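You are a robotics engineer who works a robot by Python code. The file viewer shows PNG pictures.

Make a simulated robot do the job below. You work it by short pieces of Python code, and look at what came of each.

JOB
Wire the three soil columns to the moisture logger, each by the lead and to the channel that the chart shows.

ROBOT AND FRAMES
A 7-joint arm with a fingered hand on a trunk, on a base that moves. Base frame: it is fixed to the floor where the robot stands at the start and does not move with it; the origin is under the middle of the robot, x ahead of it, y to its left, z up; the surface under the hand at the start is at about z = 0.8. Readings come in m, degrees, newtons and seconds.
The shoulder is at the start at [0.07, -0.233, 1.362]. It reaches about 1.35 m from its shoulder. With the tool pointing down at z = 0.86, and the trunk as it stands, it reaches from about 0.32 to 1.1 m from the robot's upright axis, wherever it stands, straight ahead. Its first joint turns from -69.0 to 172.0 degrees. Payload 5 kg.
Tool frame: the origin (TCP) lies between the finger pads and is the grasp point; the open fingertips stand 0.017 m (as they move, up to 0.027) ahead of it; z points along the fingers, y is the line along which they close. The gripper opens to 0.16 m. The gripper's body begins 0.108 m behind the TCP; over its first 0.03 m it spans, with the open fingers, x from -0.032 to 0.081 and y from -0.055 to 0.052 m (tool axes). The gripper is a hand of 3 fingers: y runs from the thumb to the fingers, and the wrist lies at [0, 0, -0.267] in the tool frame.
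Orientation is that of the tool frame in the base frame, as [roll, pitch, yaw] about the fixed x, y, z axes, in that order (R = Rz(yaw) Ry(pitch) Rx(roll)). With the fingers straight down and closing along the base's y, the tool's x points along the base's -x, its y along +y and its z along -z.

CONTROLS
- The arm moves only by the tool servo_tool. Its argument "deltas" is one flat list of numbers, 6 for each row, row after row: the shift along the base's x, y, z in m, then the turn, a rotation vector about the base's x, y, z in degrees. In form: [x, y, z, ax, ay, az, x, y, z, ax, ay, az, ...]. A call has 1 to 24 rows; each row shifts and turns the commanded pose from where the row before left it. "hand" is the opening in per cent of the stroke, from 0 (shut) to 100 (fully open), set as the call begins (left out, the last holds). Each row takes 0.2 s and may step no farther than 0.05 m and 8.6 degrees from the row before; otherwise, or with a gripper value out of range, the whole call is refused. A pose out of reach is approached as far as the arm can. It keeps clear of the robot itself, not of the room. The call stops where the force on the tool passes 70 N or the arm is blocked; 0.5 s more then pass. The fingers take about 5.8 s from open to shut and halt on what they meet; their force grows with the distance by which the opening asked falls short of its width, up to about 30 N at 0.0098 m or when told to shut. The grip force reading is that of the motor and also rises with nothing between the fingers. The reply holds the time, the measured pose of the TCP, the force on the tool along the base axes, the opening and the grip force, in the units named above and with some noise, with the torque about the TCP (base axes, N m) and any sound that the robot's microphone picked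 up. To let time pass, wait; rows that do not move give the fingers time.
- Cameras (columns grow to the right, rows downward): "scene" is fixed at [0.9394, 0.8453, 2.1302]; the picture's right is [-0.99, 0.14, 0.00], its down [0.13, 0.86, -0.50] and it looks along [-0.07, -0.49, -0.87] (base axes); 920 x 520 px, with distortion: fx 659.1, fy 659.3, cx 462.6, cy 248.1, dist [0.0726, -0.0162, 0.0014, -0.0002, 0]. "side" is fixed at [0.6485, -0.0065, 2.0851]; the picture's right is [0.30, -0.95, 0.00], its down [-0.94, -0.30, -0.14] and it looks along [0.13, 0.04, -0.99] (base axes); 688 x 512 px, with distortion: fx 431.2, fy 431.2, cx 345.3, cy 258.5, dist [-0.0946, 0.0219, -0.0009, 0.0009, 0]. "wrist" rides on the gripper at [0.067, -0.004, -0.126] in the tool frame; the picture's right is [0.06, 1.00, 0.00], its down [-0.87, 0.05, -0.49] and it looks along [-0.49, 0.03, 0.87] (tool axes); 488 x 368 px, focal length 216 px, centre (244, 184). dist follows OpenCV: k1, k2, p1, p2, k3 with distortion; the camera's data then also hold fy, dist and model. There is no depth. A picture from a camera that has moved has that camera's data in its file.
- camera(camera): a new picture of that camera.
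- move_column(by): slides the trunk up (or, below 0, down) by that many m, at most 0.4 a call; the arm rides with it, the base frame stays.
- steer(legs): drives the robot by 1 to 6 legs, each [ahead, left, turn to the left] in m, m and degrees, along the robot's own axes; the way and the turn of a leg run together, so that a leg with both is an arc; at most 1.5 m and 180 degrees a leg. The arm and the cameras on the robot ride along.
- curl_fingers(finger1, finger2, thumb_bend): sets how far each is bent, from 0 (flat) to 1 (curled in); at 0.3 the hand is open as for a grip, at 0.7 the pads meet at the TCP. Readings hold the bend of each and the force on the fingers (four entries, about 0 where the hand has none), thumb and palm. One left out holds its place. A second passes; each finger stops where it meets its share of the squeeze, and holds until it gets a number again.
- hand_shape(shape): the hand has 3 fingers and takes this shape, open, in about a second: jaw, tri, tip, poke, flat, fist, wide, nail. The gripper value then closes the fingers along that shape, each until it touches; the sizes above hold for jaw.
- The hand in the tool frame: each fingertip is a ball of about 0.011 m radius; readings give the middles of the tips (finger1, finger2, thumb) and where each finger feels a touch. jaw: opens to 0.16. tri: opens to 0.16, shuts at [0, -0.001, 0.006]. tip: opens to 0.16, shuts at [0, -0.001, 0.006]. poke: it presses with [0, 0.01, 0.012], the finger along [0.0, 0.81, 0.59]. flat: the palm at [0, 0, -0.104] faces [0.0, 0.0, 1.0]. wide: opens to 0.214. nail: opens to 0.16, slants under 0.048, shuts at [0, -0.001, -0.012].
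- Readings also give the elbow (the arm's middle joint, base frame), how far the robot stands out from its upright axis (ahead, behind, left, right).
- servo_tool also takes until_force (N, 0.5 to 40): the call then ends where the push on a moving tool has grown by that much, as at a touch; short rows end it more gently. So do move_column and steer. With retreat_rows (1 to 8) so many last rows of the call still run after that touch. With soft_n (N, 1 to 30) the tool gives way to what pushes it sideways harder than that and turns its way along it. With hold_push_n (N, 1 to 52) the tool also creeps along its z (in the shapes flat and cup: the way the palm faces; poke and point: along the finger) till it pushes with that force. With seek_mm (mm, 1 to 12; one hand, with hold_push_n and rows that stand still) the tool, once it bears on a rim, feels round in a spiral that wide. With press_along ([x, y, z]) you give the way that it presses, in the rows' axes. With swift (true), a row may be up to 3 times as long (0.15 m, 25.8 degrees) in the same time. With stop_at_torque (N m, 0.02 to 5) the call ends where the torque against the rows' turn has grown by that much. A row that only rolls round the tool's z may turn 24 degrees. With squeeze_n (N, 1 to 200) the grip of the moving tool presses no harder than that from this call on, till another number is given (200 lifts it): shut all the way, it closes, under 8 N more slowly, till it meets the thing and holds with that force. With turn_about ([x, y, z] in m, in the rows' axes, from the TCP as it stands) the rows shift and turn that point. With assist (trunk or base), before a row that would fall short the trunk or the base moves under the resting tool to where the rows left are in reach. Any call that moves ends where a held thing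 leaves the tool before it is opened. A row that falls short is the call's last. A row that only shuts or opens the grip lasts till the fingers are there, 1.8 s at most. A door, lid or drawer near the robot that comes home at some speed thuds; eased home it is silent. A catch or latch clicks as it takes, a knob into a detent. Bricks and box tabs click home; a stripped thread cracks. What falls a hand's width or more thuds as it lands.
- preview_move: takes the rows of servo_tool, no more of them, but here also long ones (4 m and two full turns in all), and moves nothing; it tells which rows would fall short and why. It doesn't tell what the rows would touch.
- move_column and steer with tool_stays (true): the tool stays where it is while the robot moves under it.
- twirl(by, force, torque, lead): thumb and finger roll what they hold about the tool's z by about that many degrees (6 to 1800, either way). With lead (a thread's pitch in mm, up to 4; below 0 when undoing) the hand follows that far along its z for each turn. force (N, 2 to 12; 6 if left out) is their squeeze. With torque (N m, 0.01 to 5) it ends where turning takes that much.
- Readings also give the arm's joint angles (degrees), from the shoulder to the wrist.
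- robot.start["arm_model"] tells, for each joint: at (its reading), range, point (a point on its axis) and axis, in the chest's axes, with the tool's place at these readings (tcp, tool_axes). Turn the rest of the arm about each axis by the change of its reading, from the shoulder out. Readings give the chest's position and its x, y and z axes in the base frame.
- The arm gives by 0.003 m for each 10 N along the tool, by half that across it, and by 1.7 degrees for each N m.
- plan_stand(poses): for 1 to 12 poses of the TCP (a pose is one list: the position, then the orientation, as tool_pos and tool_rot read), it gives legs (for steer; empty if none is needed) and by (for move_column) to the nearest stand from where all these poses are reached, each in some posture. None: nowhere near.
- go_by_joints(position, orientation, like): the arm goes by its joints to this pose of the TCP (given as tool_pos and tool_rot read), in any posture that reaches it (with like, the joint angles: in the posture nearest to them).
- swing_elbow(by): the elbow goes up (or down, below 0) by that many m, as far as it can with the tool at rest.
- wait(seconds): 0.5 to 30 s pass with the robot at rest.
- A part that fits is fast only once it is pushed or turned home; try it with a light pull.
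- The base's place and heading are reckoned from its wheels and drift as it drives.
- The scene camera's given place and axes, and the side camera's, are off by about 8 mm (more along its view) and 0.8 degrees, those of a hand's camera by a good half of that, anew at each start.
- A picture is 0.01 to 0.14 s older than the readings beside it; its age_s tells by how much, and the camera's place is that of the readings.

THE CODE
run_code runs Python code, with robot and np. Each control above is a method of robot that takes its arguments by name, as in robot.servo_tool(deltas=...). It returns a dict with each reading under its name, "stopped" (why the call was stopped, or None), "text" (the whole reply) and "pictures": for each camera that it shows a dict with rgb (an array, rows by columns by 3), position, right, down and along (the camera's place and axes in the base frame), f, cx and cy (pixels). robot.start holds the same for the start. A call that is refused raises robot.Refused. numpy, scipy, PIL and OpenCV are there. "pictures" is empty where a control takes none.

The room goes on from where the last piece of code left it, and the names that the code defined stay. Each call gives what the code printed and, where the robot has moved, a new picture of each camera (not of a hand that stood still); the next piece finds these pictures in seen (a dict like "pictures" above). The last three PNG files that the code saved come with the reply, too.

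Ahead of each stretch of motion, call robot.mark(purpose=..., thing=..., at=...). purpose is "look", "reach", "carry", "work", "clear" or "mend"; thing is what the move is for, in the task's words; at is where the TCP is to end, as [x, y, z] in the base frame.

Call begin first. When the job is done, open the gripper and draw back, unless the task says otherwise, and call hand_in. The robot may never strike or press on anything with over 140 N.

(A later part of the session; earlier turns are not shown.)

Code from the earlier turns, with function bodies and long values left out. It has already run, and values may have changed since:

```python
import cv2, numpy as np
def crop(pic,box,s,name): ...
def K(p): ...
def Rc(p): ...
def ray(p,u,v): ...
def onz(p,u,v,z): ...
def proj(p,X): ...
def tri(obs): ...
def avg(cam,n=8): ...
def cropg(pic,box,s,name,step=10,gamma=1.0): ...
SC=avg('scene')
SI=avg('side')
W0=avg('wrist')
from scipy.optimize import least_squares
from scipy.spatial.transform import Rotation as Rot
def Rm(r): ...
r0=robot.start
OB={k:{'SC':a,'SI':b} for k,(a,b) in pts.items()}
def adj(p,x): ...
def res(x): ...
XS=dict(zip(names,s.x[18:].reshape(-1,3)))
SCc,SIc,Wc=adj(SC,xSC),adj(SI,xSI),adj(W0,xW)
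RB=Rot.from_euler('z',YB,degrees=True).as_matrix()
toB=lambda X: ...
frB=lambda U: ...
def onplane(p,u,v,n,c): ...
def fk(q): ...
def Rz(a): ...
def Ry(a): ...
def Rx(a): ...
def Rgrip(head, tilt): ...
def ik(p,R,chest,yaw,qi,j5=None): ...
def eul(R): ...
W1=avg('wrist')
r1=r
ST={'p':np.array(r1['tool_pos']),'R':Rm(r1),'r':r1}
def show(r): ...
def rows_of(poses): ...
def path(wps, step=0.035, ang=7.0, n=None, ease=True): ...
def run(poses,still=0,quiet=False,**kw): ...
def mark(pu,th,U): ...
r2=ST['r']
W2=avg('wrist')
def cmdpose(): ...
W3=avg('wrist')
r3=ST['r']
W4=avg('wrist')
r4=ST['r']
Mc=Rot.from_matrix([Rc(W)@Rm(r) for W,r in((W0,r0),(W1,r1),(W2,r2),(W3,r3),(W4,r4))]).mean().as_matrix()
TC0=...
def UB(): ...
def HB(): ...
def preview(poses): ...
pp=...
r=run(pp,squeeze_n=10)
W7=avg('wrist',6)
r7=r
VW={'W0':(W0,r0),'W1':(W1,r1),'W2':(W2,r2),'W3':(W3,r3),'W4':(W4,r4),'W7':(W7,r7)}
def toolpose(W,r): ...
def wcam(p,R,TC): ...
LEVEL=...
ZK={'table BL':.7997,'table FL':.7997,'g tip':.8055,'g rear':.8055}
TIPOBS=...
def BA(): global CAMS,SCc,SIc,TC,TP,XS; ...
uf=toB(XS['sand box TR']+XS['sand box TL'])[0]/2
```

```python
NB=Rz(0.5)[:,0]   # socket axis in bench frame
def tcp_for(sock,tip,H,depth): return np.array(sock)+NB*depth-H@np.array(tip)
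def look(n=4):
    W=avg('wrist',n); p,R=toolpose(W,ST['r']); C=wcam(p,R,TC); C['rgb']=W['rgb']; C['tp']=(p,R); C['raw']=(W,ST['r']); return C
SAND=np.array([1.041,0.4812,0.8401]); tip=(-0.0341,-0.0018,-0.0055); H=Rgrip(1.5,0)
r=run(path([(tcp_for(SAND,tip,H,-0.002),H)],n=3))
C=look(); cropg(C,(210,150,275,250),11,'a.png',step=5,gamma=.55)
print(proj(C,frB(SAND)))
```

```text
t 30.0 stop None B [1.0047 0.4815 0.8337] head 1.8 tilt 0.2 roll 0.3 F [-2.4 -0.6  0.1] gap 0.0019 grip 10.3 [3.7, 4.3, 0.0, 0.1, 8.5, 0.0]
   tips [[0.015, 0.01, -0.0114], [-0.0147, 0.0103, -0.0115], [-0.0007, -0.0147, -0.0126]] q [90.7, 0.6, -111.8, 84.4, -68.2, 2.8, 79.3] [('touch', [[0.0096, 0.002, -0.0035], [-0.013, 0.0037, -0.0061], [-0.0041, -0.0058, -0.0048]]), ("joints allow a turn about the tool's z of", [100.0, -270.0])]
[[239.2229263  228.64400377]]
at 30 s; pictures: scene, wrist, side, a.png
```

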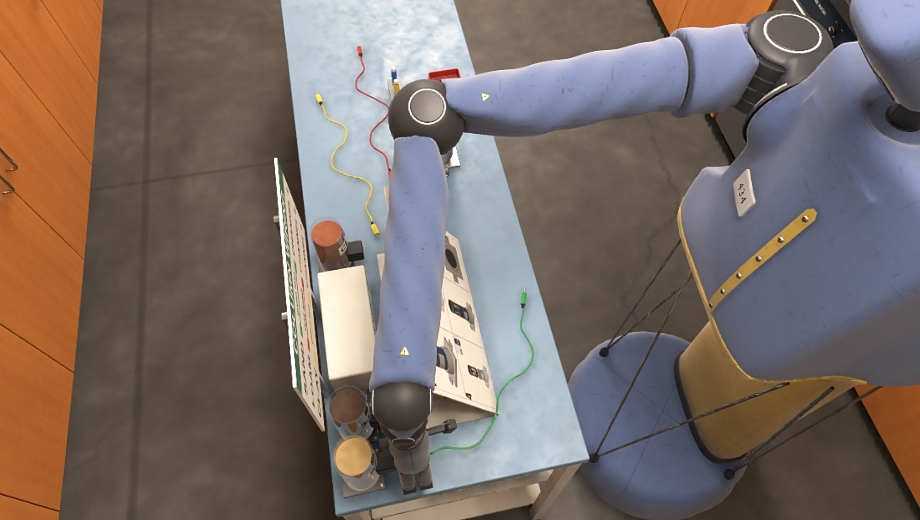

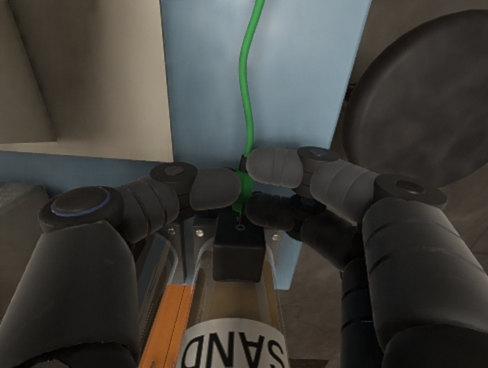

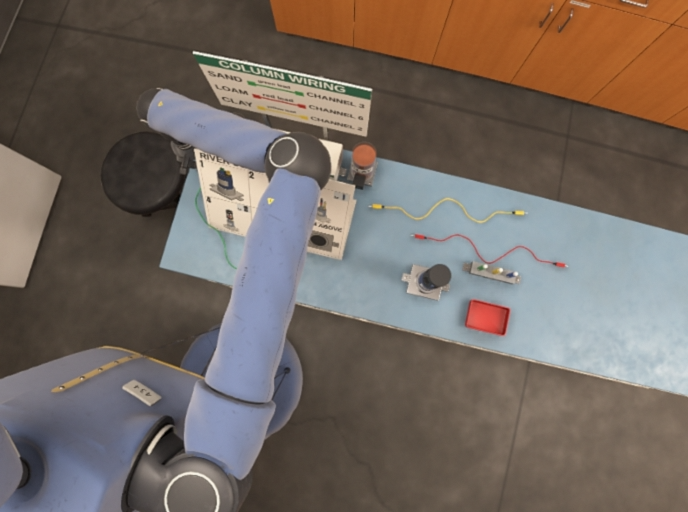

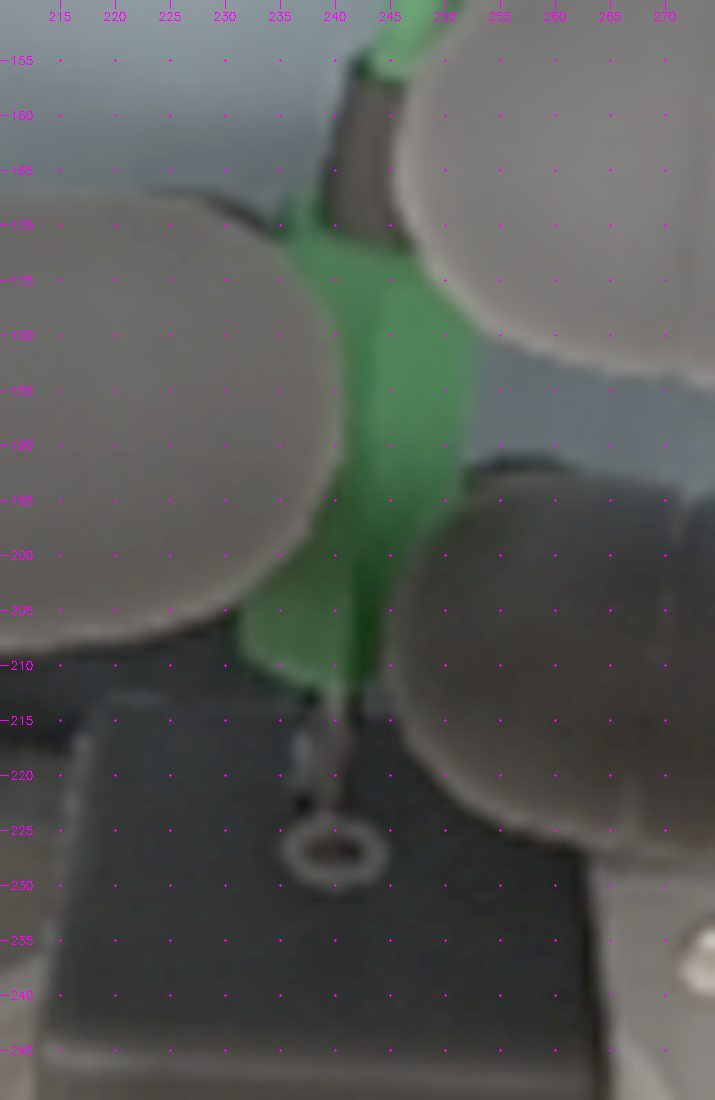

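```python
mark('work','green lead into sand column',tcp_for(SAND,tip,H,0.014))
U=UB()+[0,0.0005,0.0003]
r=run([(frB(U+NB*d),RB@H) for d in(0.001,0.003,0.005,0.007,0.009)],until_force=5)
print(r['text'])
C=look(); cropg(C,(210,150,275,250),11,'a.png',step=5,gamma=.55)
```

```text
t 31.4 stop stopped in row 3: the force on the tool changed by as much as was asked; the commanded pose now lies on the row's line, as far along as the tool got B [1.005  0.4831 0.8333] head 1.8 tilt 0.1 roll 0.3 F [-0.3 -0.4  0.9] gap 0.0017 grip 10.2 [4.2, 4.8, 0.1, 0.0, 9.1, 0.0]
   tips [[0.015, 0.01, -0.0114], [-0.0155, 0.0111, -0.0116], [-0.0007, -0.0147, -0.0126]] q [90.7, 0.5, -111.7, 84.3, -68.2, 2.7, 79.3] [('touch', [[0.0105, 0.0017, -0.0044], [-0.0125, 0.0027, -0.0049], [-0.0019, -0.006, -0.0059]]), ("joints allow a turn about the tool's z of", [100.0, -270.0]), ('stopped in row 3', "the force on the tool changed by as much as was asked; the commanded pose now lies on the row's line, as far along as the tool got")]
clock: 31.4
tool_pos: [0.9736, 0.5436, 0.8333]
tool_rot: [179.7, -0.1, -174.7]
contact_force: [-0.3, -0.4, 0.9]
torque: [-0.02, 0.01, -0.01]
finger_gap: 0.0017
grip_force: 10.2
shape: nail
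bend: [0.74, 0.74, 0.6]
finger forces: [4.2, 4.8, 0.1, 0.0, 9.1, 0.0]
fingertips: [[0.015, 0.01, -0.0114], [-0.0155, 0.0111, -0.0116], [-0.0007, -0.0147, -0.0126]]
touch: [[0.0105, 0.0017, -0.0044], [-0.0125, 0.0027, -0.0049], [-0.0019, -0.006, -0.0059]]
joint angles: [90.7, 0.5, -111.7, 84.3, -68.2, 2.7, 79.3]
elbow: [0.8796, 0.1525, 1.3539]
joints allow a turn about the tool's z of: [100.0, -270.0]
trunk travel left (down, up): [-0.75, 0.19]
robot x, y, heading: [0.2513, 0.3552, 0.2]
stands out: [0.78, 0.28, 0.28, 0.314]
chest position: [0.2546, 0.3552, 1.359]
chest axes: [[1.0, 0.0029, -0.0054], [-0.0029, 1.0, 0.0011], [0.0054, -0.0011, 1.0]]
stopped in row 3: the force on the tool changed by as much as was asked; the commanded pose now lies on the row's line, as far along as the tool got
at 31 s; pictures: scene, wrist, side, a.png
```

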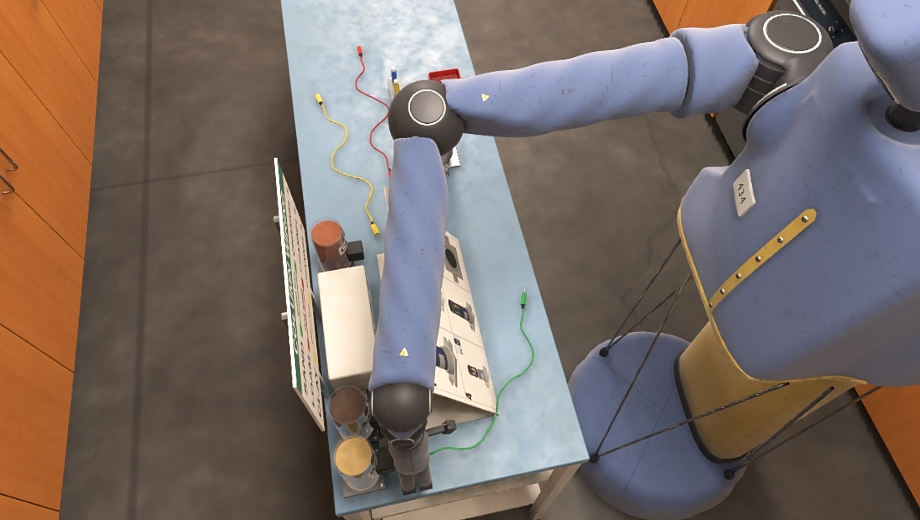

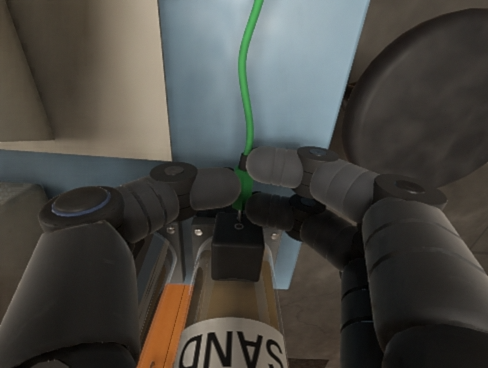

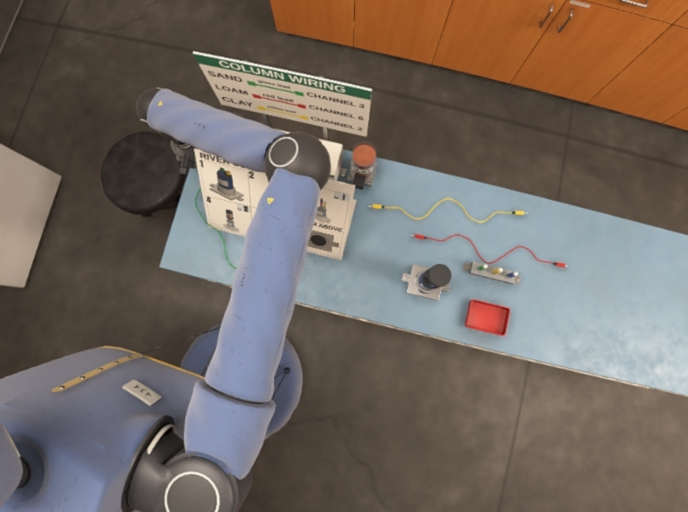

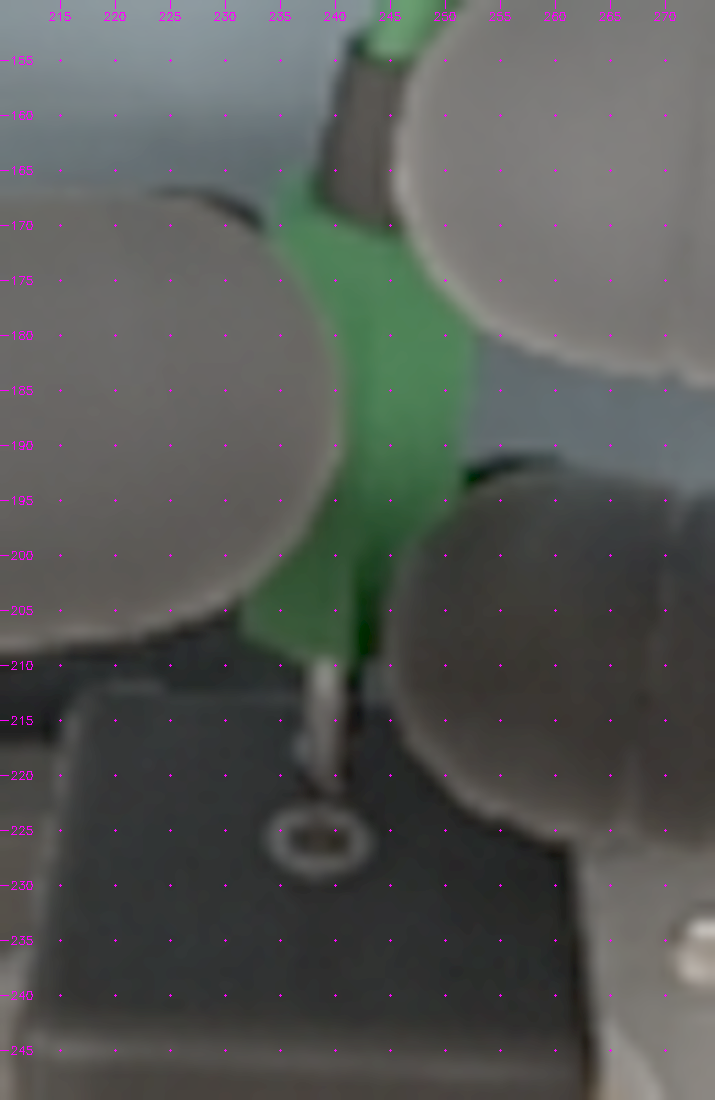

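```python
C=look(12); cropg(C,(228,203,252,233),36,'a.png',step=2,gamma=.5)
for uv in((238.5,225.7),(239,222),(239,221)): 
    X=onplane(C,*uv,RB[:,0],1.041); print(toB(X).round(4),((X-C['tp'][0])@C['tp'][1]).round(4))
print(toB(cmdpose()))
```

```text
[1.041  0.4816 0.8391] [-0.0353 -0.0026 -0.0054]
[1.041  0.4819 0.835 ] [-0.0353 -0.0023 -0.0014]
[1.041  0.4818 0.8339] [-0.0353 -0.0023 -0.0003]
[1.00476657 0.48245917 0.83412304]
at 31 s; pictures: scene, wrist, side, a.png
```

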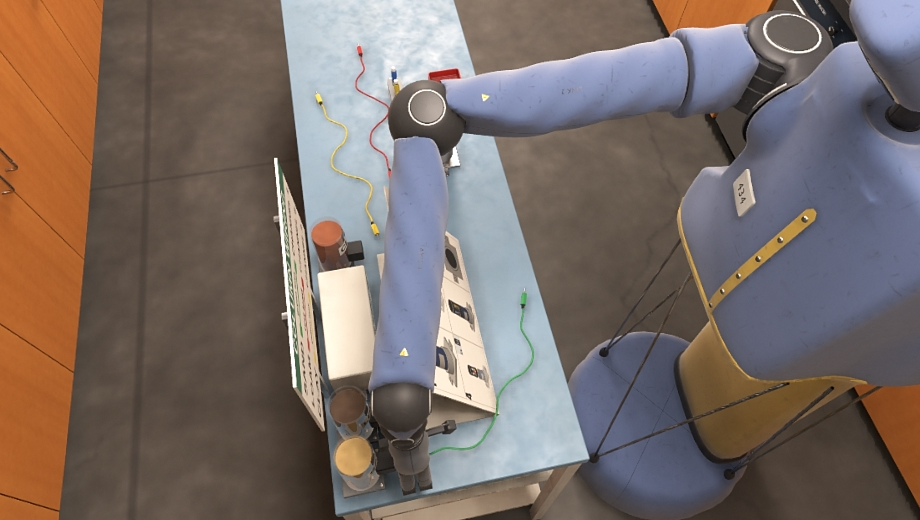

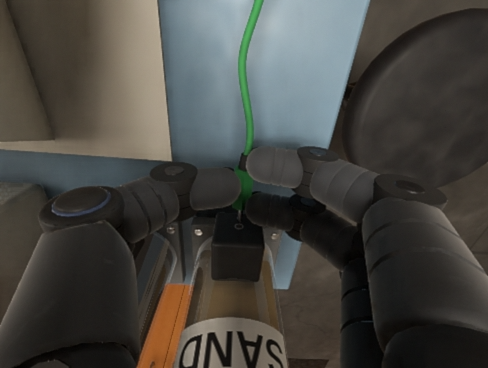

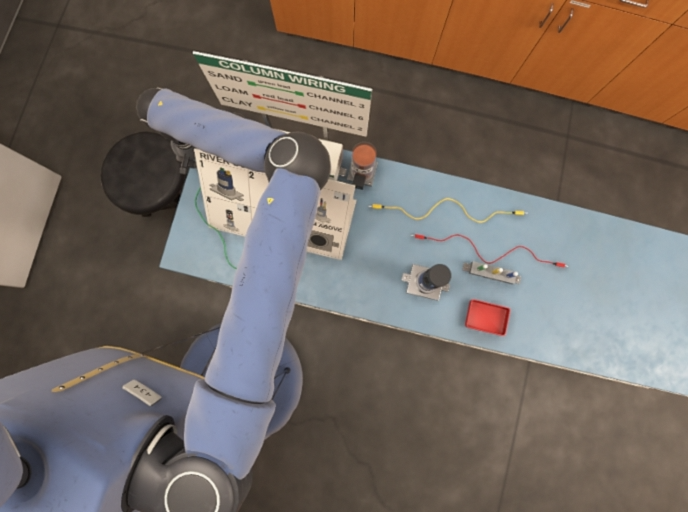

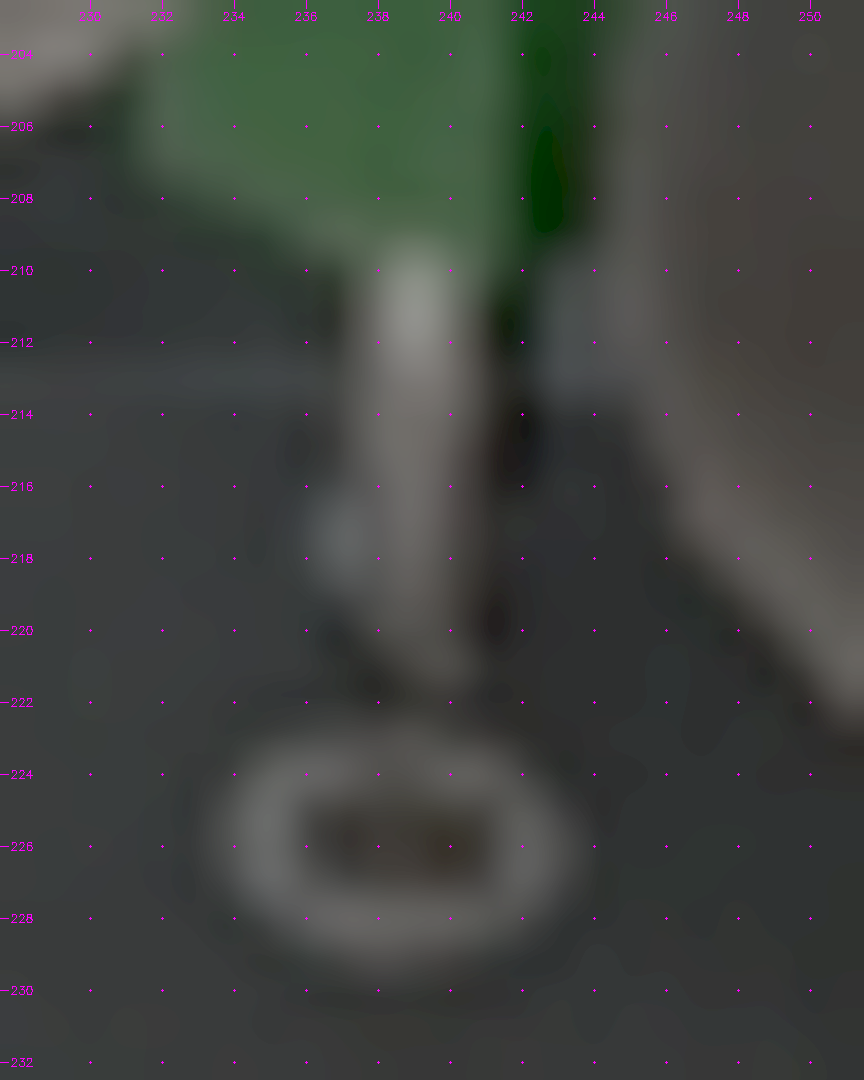

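```python
ST['p']=cmdpose(); ST['R']=RB@H
U=UB()+[0,-0.0002,0.0044]
r=run([(frB(UB()+[-0.0015,0,0.001]),RB@H),(frB(U-NB*0.0015),RB@H)]+[(frB(U+NB*d),RB@H) for d in(0.0,0.002,0.004,0.006,0.008)],until_force=6)
print(r.get('touch'))
C=look(); cropg(C,(210,150,275,250),11,'a.png',step=5,gamma=.55)
```

```text
t 33.2 stop None B [1.0122 0.4824 0.8381] head 1.8 tilt 0.2 roll 0.3 F [-3.2 -0.2 -0.2] gap 0.0017 grip 9.5 [4.4, 5.2, 0.0, 0.0, 9.1, 0.0]
   tips [[0.015, 0.01, -0.0114], [-0.0155, 0.0111, -0.0116], [-0.0007, -0.0147, -0.0126]] q [90.9, 0.4, -111.6, 83.3, -68.5, 3.3, 78.3] [('touch', [[0.0089, 0.0027, -0.0028], [-0.0142, 0.0039, -0.0045], [-0.004, -0.006, -0.0047]]), ("joints allow a turn about the tool's z of", [100.0, -270.0])]
[[0.0089, 0.0027, -0.0028], [-0.0142, 0.0039, -0.0045], [-0.004, -0.006, -0.0047]]
at 33 s; pictures: scene, wrist, side, a.png
```

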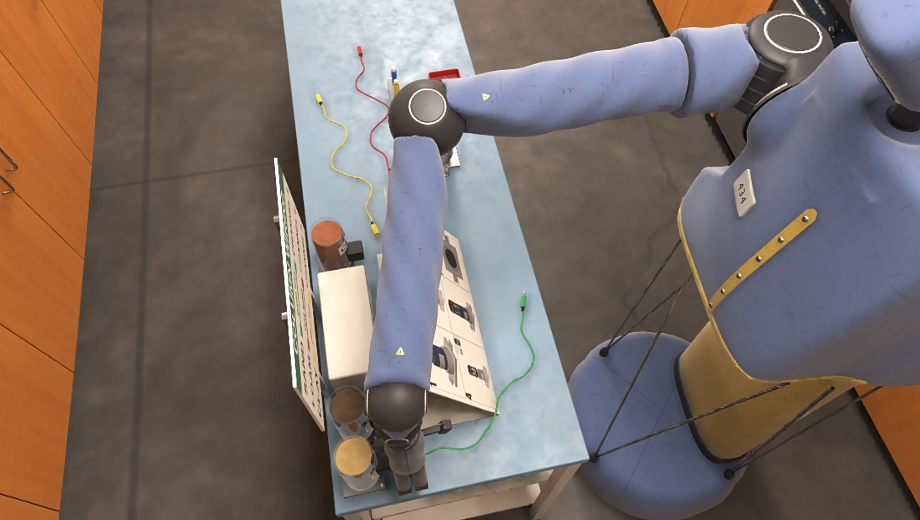

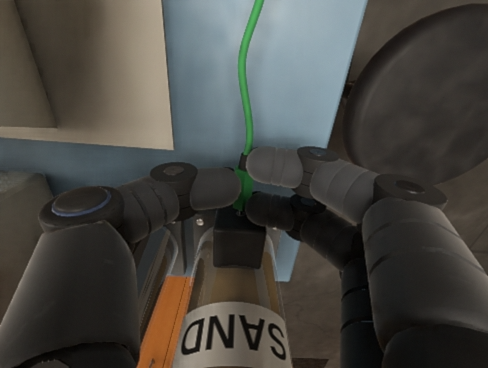

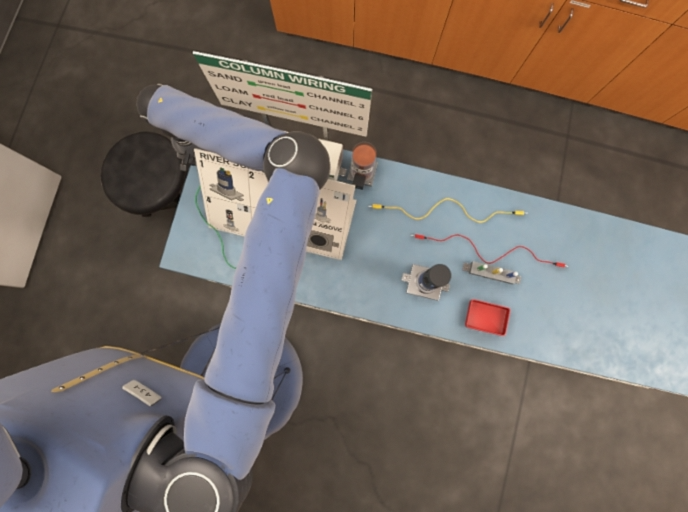

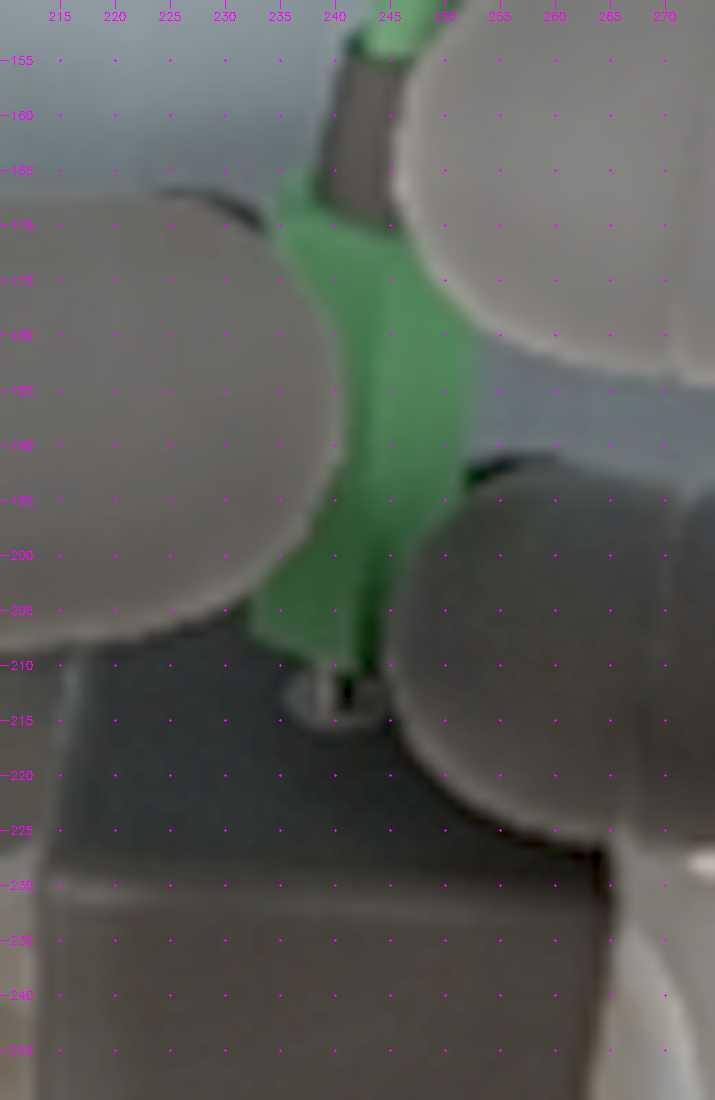

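```python
U=UB()
r=run([(frB(U+NB*d),RB@H) for d in(0.002,0.004,0.006,0.008)],until_force=9)
print(r['text'])
C=look(); cropg(C,(210,150,275,250),11,'a.png',step=5,gamma=.55)
```

```text
t 34.7 stop stopped in row 4: the force on the tool changed by as much as was asked; the commanded pose now lies on the row's line, as far along as the tool got B [1.0156 0.4828 0.8379] head 1.7 tilt 0.0 roll 0.2 F [-3.9 -0.4  0.1] gap 0.0018 grip 10.0 [4.0, 9.5, 0.0, 0.0, 10.1, 0.0]
   tips [[0.015, 0.01, -0.0114], [-0.0155, 0.0111, -0.0116], [-0.0007, -0.0147, -0.0126]] q [90.8, 0.3, -111.5, 83.0, -68.5, 3.2, 78.1] [('touch', [[0.01, 0.0021, -0.0043], [-0.0158, 0.0068, -0.007], [-0.0047, -0.0061, -0.0034]]), ("joints allow a turn about the tool's z of", [100.0, -270.0]), ('stopped in row 4', "the force on the tool changed by as much as was asked; the commanded pose now lies on the row's line, as far along as the tool got")]
clock: 34.7
tool_pos: [0.9842, 0.5439, 0.8379]
tool_rot: [179.8, 0.0, -174.8]
contact_force: [-3.9, -0.6, 0.1]
torque: [0.02, -0.06, 0.0]
finger_gap: 0.0018
grip_force: 10.0
shape: nail
bend: [0.74, 0.74, 0.6]
finger forces: [4.0, 9.5, 0.0, 0.0, 10.1, 0.0]
fingertips: [[0.015, 0.01, -0.0114], [-0.0155, 0.0111, -0.0116], [-0.0007, -0.0147, -0.0126]]
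touch: [[0.01, 0.0021, -0.0043], [-0.0158, 0.0068, -0.007], [-0.0047, -0.0061, -0.0034]]
joint angles: [90.8, 0.3, -111.5, 83.0, -68.5, 3.2, 78.1]
elbow: [0.8808, 0.1559, 1.3555]
joints allow a turn about the tool's z of: [100.0, -270.0]
trunk travel left (down, up): [-0.75, 0.19]
robot x, y, heading: [0.2513, 0.3552, 0.2]
stands out: [0.789, 0.28, 0.28, 0.314]
chest position: [0.2541, 0.355, 1.359]
chest axes: [[1.0, 0.0028, -0.005], [-0.0028, 1.0, 0.0012], [0.005, -0.0012, 1.0]]
stopped in row 4: the force on the tool changed by as much as was asked; the commanded pose now lies on the row's line, as far along as the tool got
at 35 s; pictures: scene, wrist, side, a.png
```

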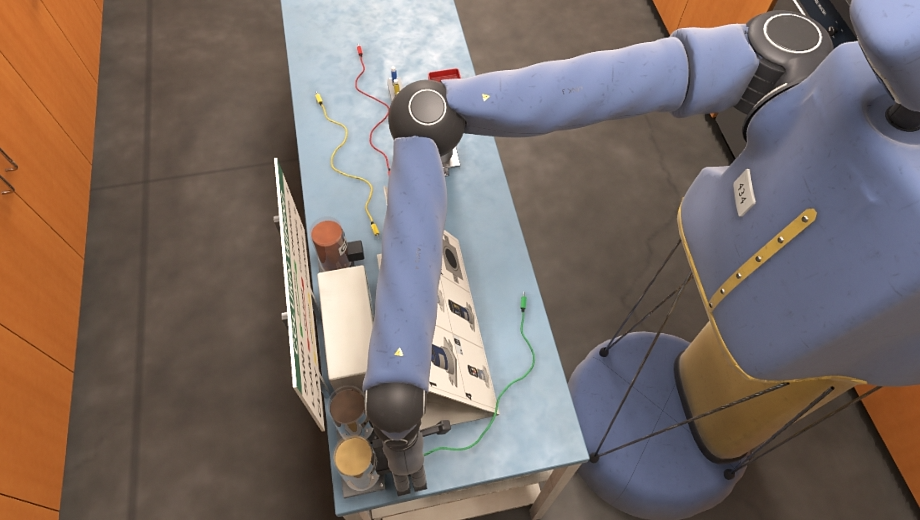

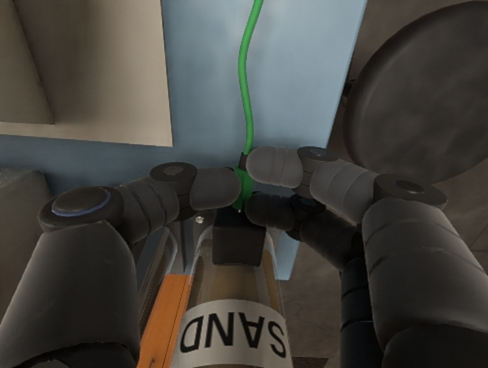

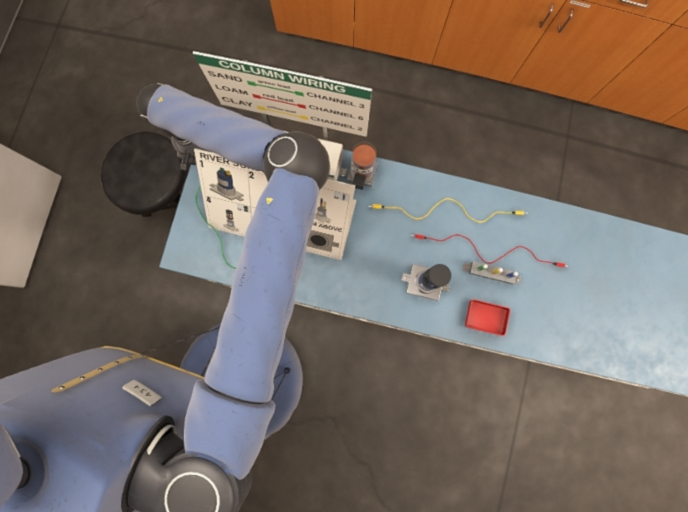

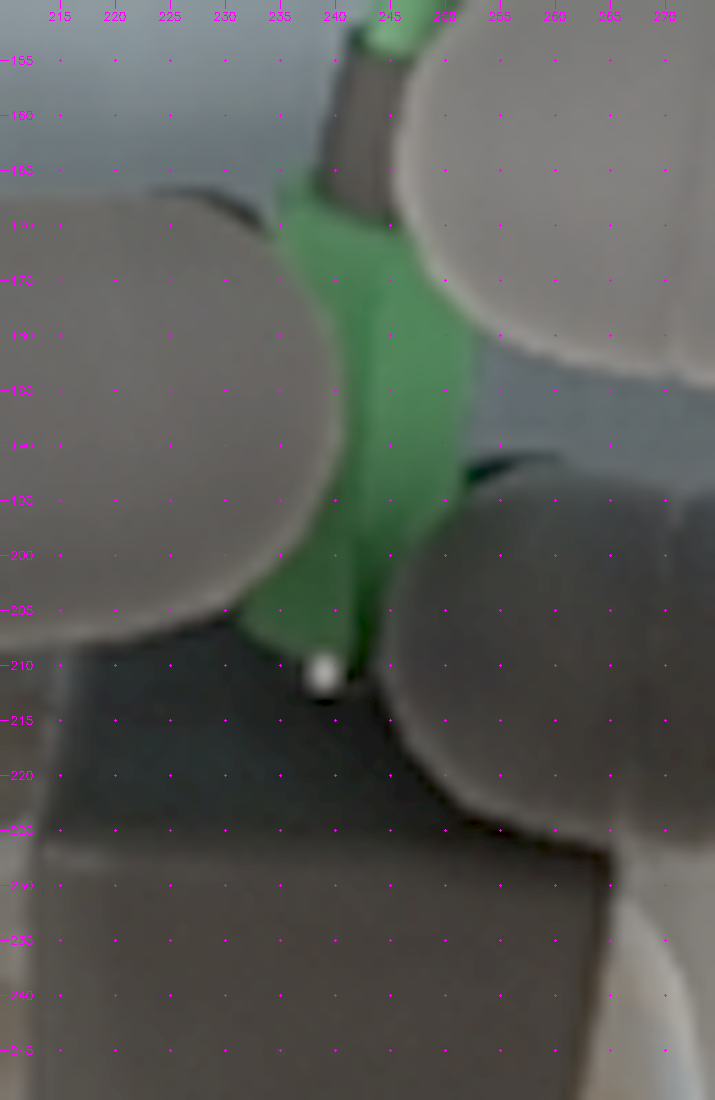

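```python
ST['p']=cmdpose(); ST['R']=RB@H; U=UB(); print(U)
r=run([],still=1,hand=8)
C=look(); cropg(C,(210,150,275,250),11,'a.png',step=5,gamma=.55)
r=run([(frB(U-NB*0.0065+[0,0,-0.005]),RB@H)])
r=run([],still=1,hand=0,squeeze_n=10); print(r.get('touch'))
C=look(); cropg(C,(210,150,275,250),11,'b.png',step=5,gamma=.55)
```

```text
[1.01511868 0.48214157 0.83912596]
t 35.9 stop None B [1.0154 0.4835 0.8391] head 1.7 tilt 0.1 roll 0.2 F [-2.4 -0.8  0.9] gap 0.0115 grip 0.1 [0.0, 2.5, 0.0, 0.0, 0.1, 0.0]
   tips [[0.0155, 0.0151, -0.0125], [-0.0153, 0.0173, -0.01], [0.0003, -0.019, -0.0125]] q [90.9, 0.4, -111.5, 83.0, -68.6, 3.2, 78.1] [('mean force', [-3.36, -1.69, 0.1]), ('touch', [None, [-0.0239, 0.0161, -0.0117], None]), ("joints allow a turn about the tool's z of", [100.0, -270.0])]
t 36.6 stop None B [1.009  0.4824 0.8341] head 1.7 tilt 0.1 roll 0.2 F [ 0.9 -0.5  0.5] gap 0.0128 grip 0.2 [0.0, 0.1, 0.1, 0.0, 0.1, 0.0]
   tips [[0.0147, 0.0161, -0.0123], [-0.0148, 0.0178, -0.011], [0.0003, -0.019, -0.0125]] q [90.5, 0.4, -111.5, 83.7, -68.5, 2.7, 78.7] [("joints allow a turn about the tool's z of", [100.0, -270.0])]
t 37.8 stop None B [1.009  0.4821 0.8341] head 1.6 tilt 0.1 roll 0.2 F [-0.5 -0.4 -0.5] gap 0.0049 grip 5.4 [1.1, 1.0, 0.0, 0.1, 4.3, 0.1]
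   tips [[0.0161, 0.007, -0.0115], [-0.0154, 0.0129, -0.012], [0.0005, -0.0176, -0.0134]] q [90.5, 0.5, -111.5, 83.7, -68.5, 2.7, 78.7] [('mean force', [0.09, 0.15, 0.36]), ('touch', [[0.0119, -0.0001, -0.0078], [-0.0153, 0.0043, -0.0079], [-0.0004, -0.0086, -0.0079]]), ("joints allow a turn about the tool's z of", [100.0, -270.0])]
[[0.0119, -0.0001, -0.0078], [-0.0153, 0.0043, -0.0079], [-0.0004, -0.0086, -0.0079]]
at 38 s; pictures: scene, wrist, side, a.png, b.png
```

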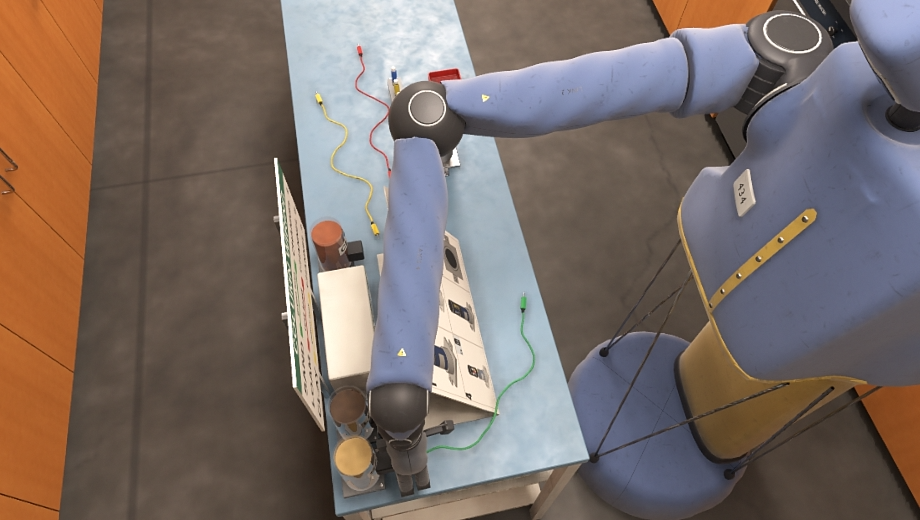

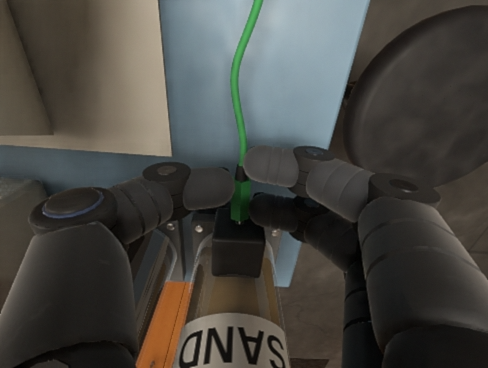

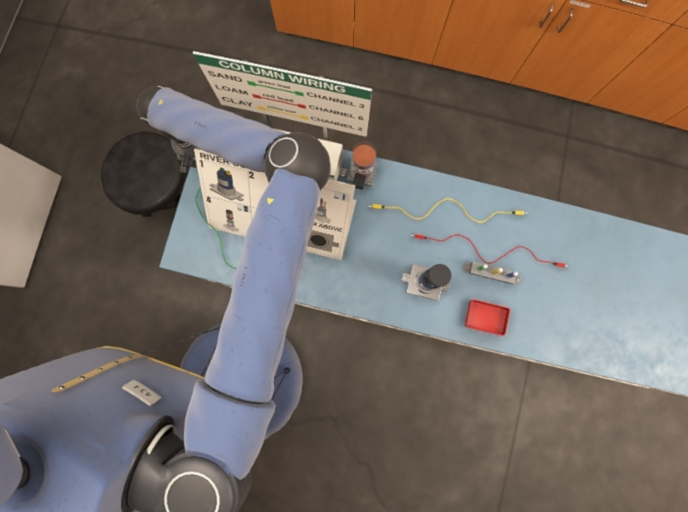

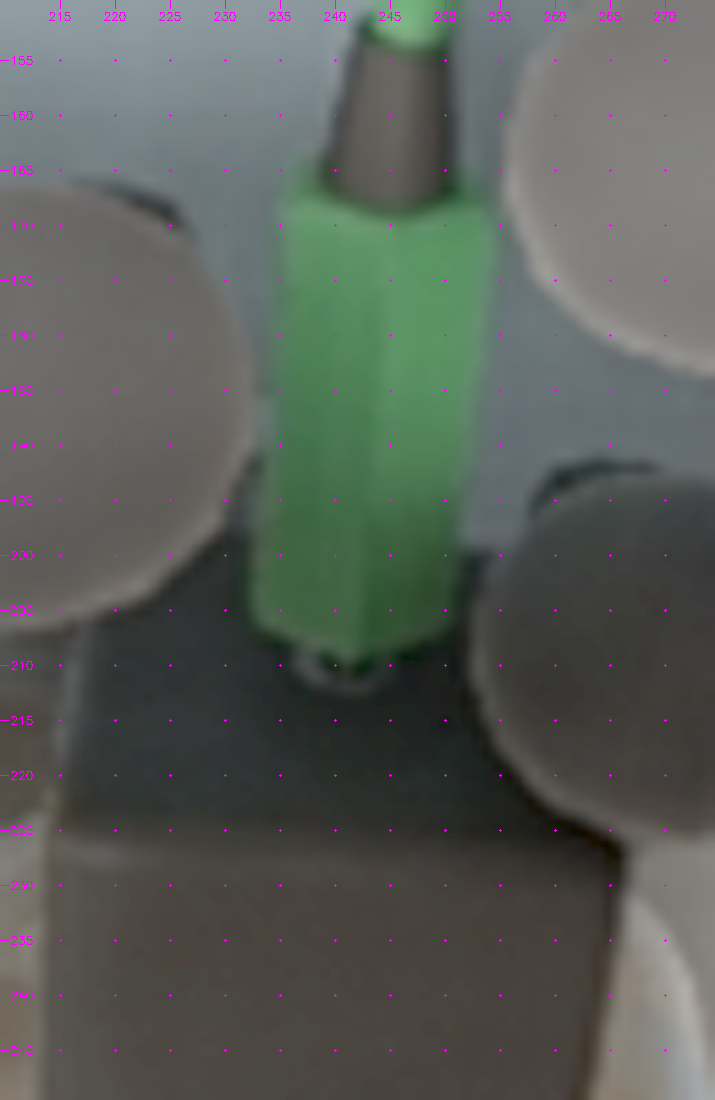

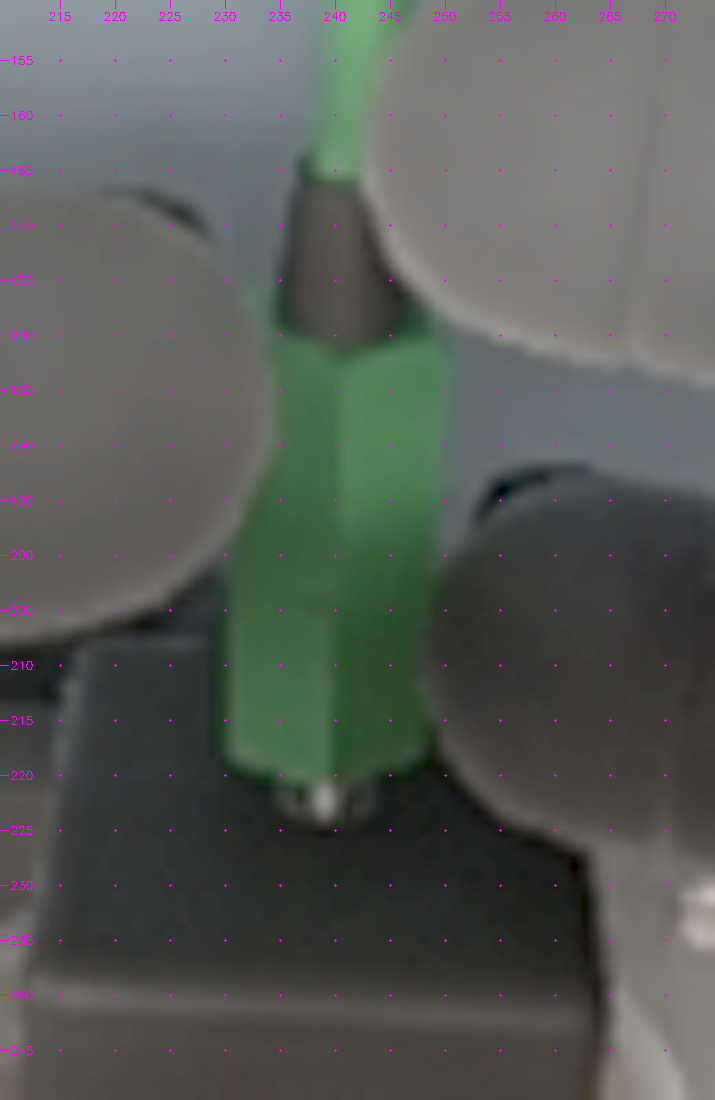

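```python
U=UB()
r=run([(frB(U+NB*d),RB@H) for d in(0.001,0.0025,0.004,0.0055,0.007)],until_force=14)
print(r['text'])
C=look(); cropg(C,(210,150,275,250),11,'a.png',step=5,gamma=.55)
```

```text
t 39.1 stop None B [1.015  0.4829 0.8344] head 1.6 tilt 0.1 roll 0.3 F [-4.5  1.4  3.2] gap 0.004 grip 4.4 [3.4, 1.5, 0.0, 0.1, 3.9, 0.0]
   tips [[0.0161, 0.007, -0.0115], [-0.0151, 0.0123, -0.0123], [0.0001, -0.0157, -0.013]] q [90.5, 0.3, -111.5, 82.8, -68.5, 3.0, 78.1] [('touch', [[0.0128, 0.0, -0.0072], [-0.0197, 0.0082, -0.0089], [0.0001, -0.007, -0.008]]), ("joints allow a turn about the tool's z of", [100.0, -270.0])]
clock: 39.1
tool_pos: [0.9836, 0.544, 0.8344]
tool_rot: [179.7, -0.1, -174.9]
contact_force: [-4.6, 1.1, 3.2]
torque: [-0.01, -0.05, -0.03]
finger_gap: 0.004
grip_force: 4.4
shape: nail
bend: [0.75, 0.74, 0.58]
finger forces: [3.4, 1.5, 0.0, 0.1, 3.9, 0.0]
fingertips: [[0.0161, 0.007, -0.0115], [-0.0151, 0.0123, -0.0123], [0.0001, -0.0157, -0.013]]
touch: [[0.0128, 0.0, -0.0072], [-0.0197, 0.0082, -0.0089], [0.0001, -0.007, -0.008]]
joint angles: [90.5, 0.3, -111.5, 82.8, -68.5, 3.0, 78.1]
elbow: [0.881, 0.1552, 1.3507]
joints allow a turn about the tool's z of: [100.0, -270.0]
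trunk travel left (down, up): [-0.75, 0.19]
robot x, y, heading: [0.2512, 0.3552, 0.2]
stands out: [0.789, 0.28, 0.28, 0.313]
chest position: [0.2543, 0.3551, 1.3597]
chest axes: [[1.0, 0.0029, -0.0047], [-0.0029, 1.0, 0.0011], [0.0047, -0.0011, 1.0]]
at 39 s; pictures: scene, wrist, side, a.png
```

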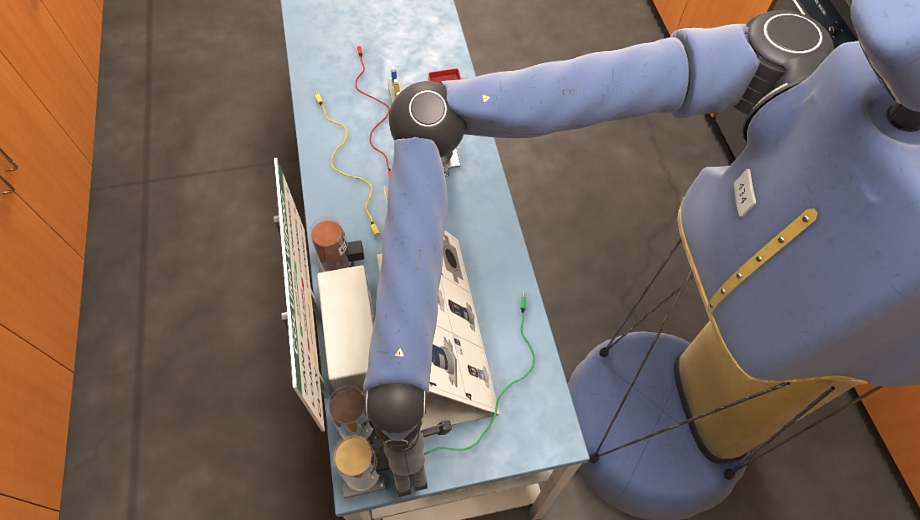

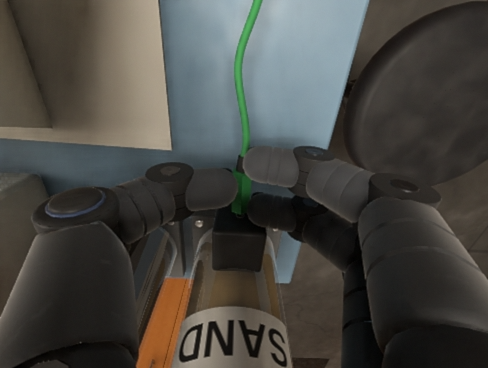

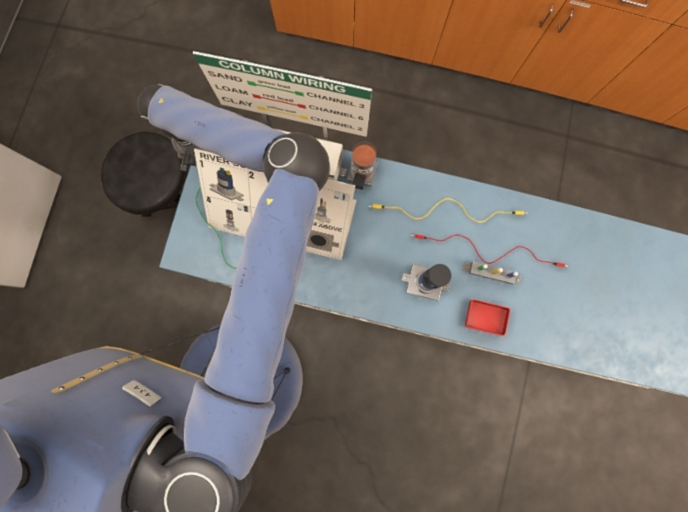

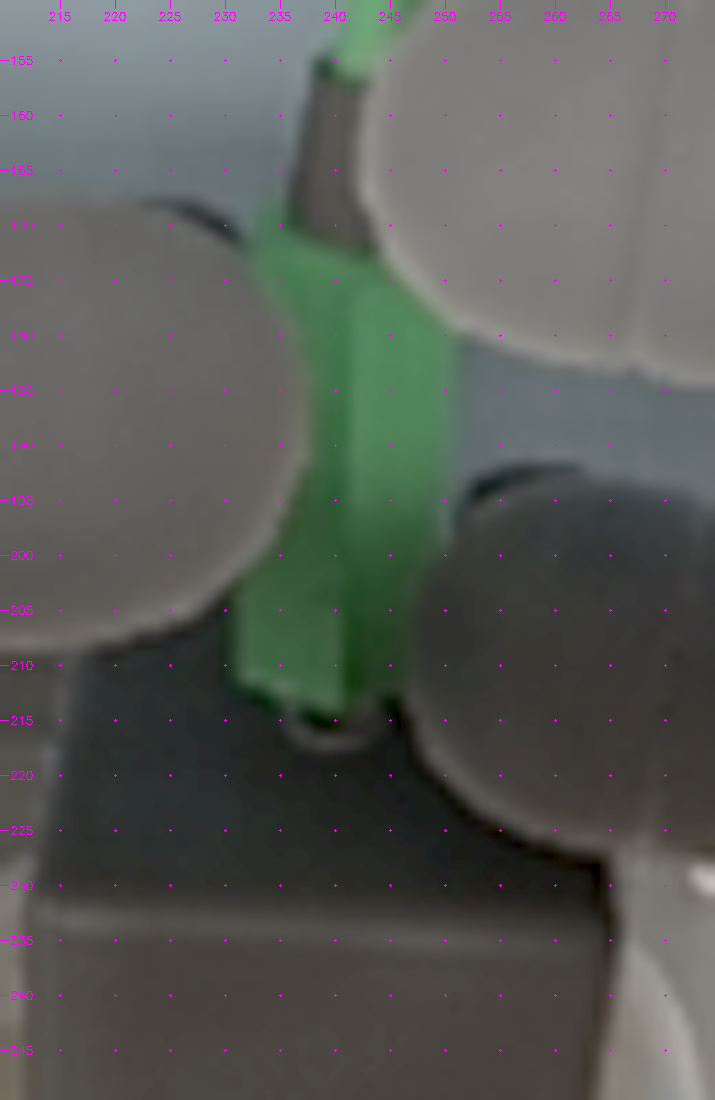

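```python
r=run([],still=1,hand=9,quiet=True)
r=run(path([((1.001,0.4817,0.8285),H)],n=2))
r=run([],still=2,hand=0,squeeze_n=10); print(r.get('touch'))
C=look(); cropg(C,(210,150,275,250),11,'a.png',step=5,gamma=.55)
U=UB()
r=run([(frB(U+NB*d),RB@H) for d in(0.001,0.0025,0.004,0.0055,0.007,0.0085,0.01)],until_force=14)
print(r['text'])
C=look(); cropg(C,(210,150,275,250),11,'b.png',step=5,gamma=.55)
```

```text
t 41.9 stop None B [1.0031 0.4805 0.8282] head 1.7 tilt 0.0 roll 0.3 F [ 0.1 -0.   0.7] gap 0.0148 grip 0.0 [0.0, 0.0, 0.0, 0.1, 0.0, 0.0]
   tips [[0.0152, 0.018, -0.012], [-0.0152, 0.0178, -0.0127], [-0.0002, -0.0196, -0.0131]] q [90.0, 0.8, -111.4, 84.6, -68.4, 1.7, 79.2] [("joints allow a turn about the tool's z of", [100.0, -270.0])]
t 43.8 stop None B [1.0032 0.4804 0.8282] head 1.6 tilt 0.1 roll 0.2 F [ 1.1 -0.2  0.6] gap 0.0038 grip 9.8 [0.0, 2.9, 0.1, 0.0, 6.6, 0.1]
   tips [[0.0146, 0.0071, -0.0111], [-0.015, 0.0141, -0.0121], [-0.0003, -0.0162, -0.0139]] q [90.0, 0.8, -111.4, 84.6, -68.5, 1.9, 79.2] [('mean force', [0.11, 0.44, 0.32]), ('touch', [None, [-0.0146, 0.0056, -0.0123], [-0.0045, -0.0078, -0.013]]), ("joints allow a turn about the tool's z of", [100.0, -270.0])]
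[None, [-0.0146, 0.0056, -0.0123], [-0.0045, -0.0078, -0.013]]
t 45.5 stop None B [1.0086 0.4818 0.8291] head 1.6 tilt 0.1 roll 0.2 F [-12.2  -2.7   0.4] gap 0.003 grip 10.6 [0.1, 4.0, 0.1, 0.1, 13.5, 0.1]
   tips [[0.0152, 0.0057, -0.0117], [-0.015, 0.0141, -0.0121], [-0.0003, -0.0162, -0.0139]] q [89.9, 0.5, -111.5, 83.4, -68.4, 2.2, 78.4] [('touch', [None, [-0.0143, 0.0057, -0.0127], [-0.0027, -0.0075, -0.0136]]), ("joints allow a turn about the tool's z of", [100.0, -270.0]), ('heard', 'snap')]
clock: 45.5
tool_pos: [0.9773, 0.5425, 0.8291]
tool_rot: [179.8, -0.1, -174.9]
contact_force: [-12.0, -3.4, 0.4]
torque: [0.04, -0.13, -0.1]
finger_gap: 0.003
grip_force: 10.6
shape: nail
bend: [0.76, 0.73, 0.59]
finger forces: [0.1, 4.0, 0.1, 0.1, 13.5, 0.1]
fingertips: [[0.0152, 0.0057, -0.0117], [-0.015, 0.0141, -0.0121], [-0.0003, -0.0162, -0.0139]]
touch: [-, [-0.0143, 0.0057, -0.0127], [-0.0027, -0.0075, -0.0136]]
joint angles: [89.9, 0.5, -111.5, 83.4, -68.4, 2.2, 78.4]
elbow: [0.8803, 0.1564, 1.3443]
joints allow a turn about the tool's z of: [100.0, -270.0]
trunk travel left (down, up): [-0.75, 0.19]
robot x, y, heading: [0.2512, 0.3552, 0.2]
stands out: [0.783, 0.28, 0.28, 0.314]
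chest position: [0.2551, 0.3555, 1.3599]
chest axes: [[1.0, 0.0029, -0.0044], [-0.0029, 1.0, 0.0013], [0.0044, -0.0013, 1.0]]
heard: snap
at 45 s; pictures: scene, wrist, side, a.png, b.png
```

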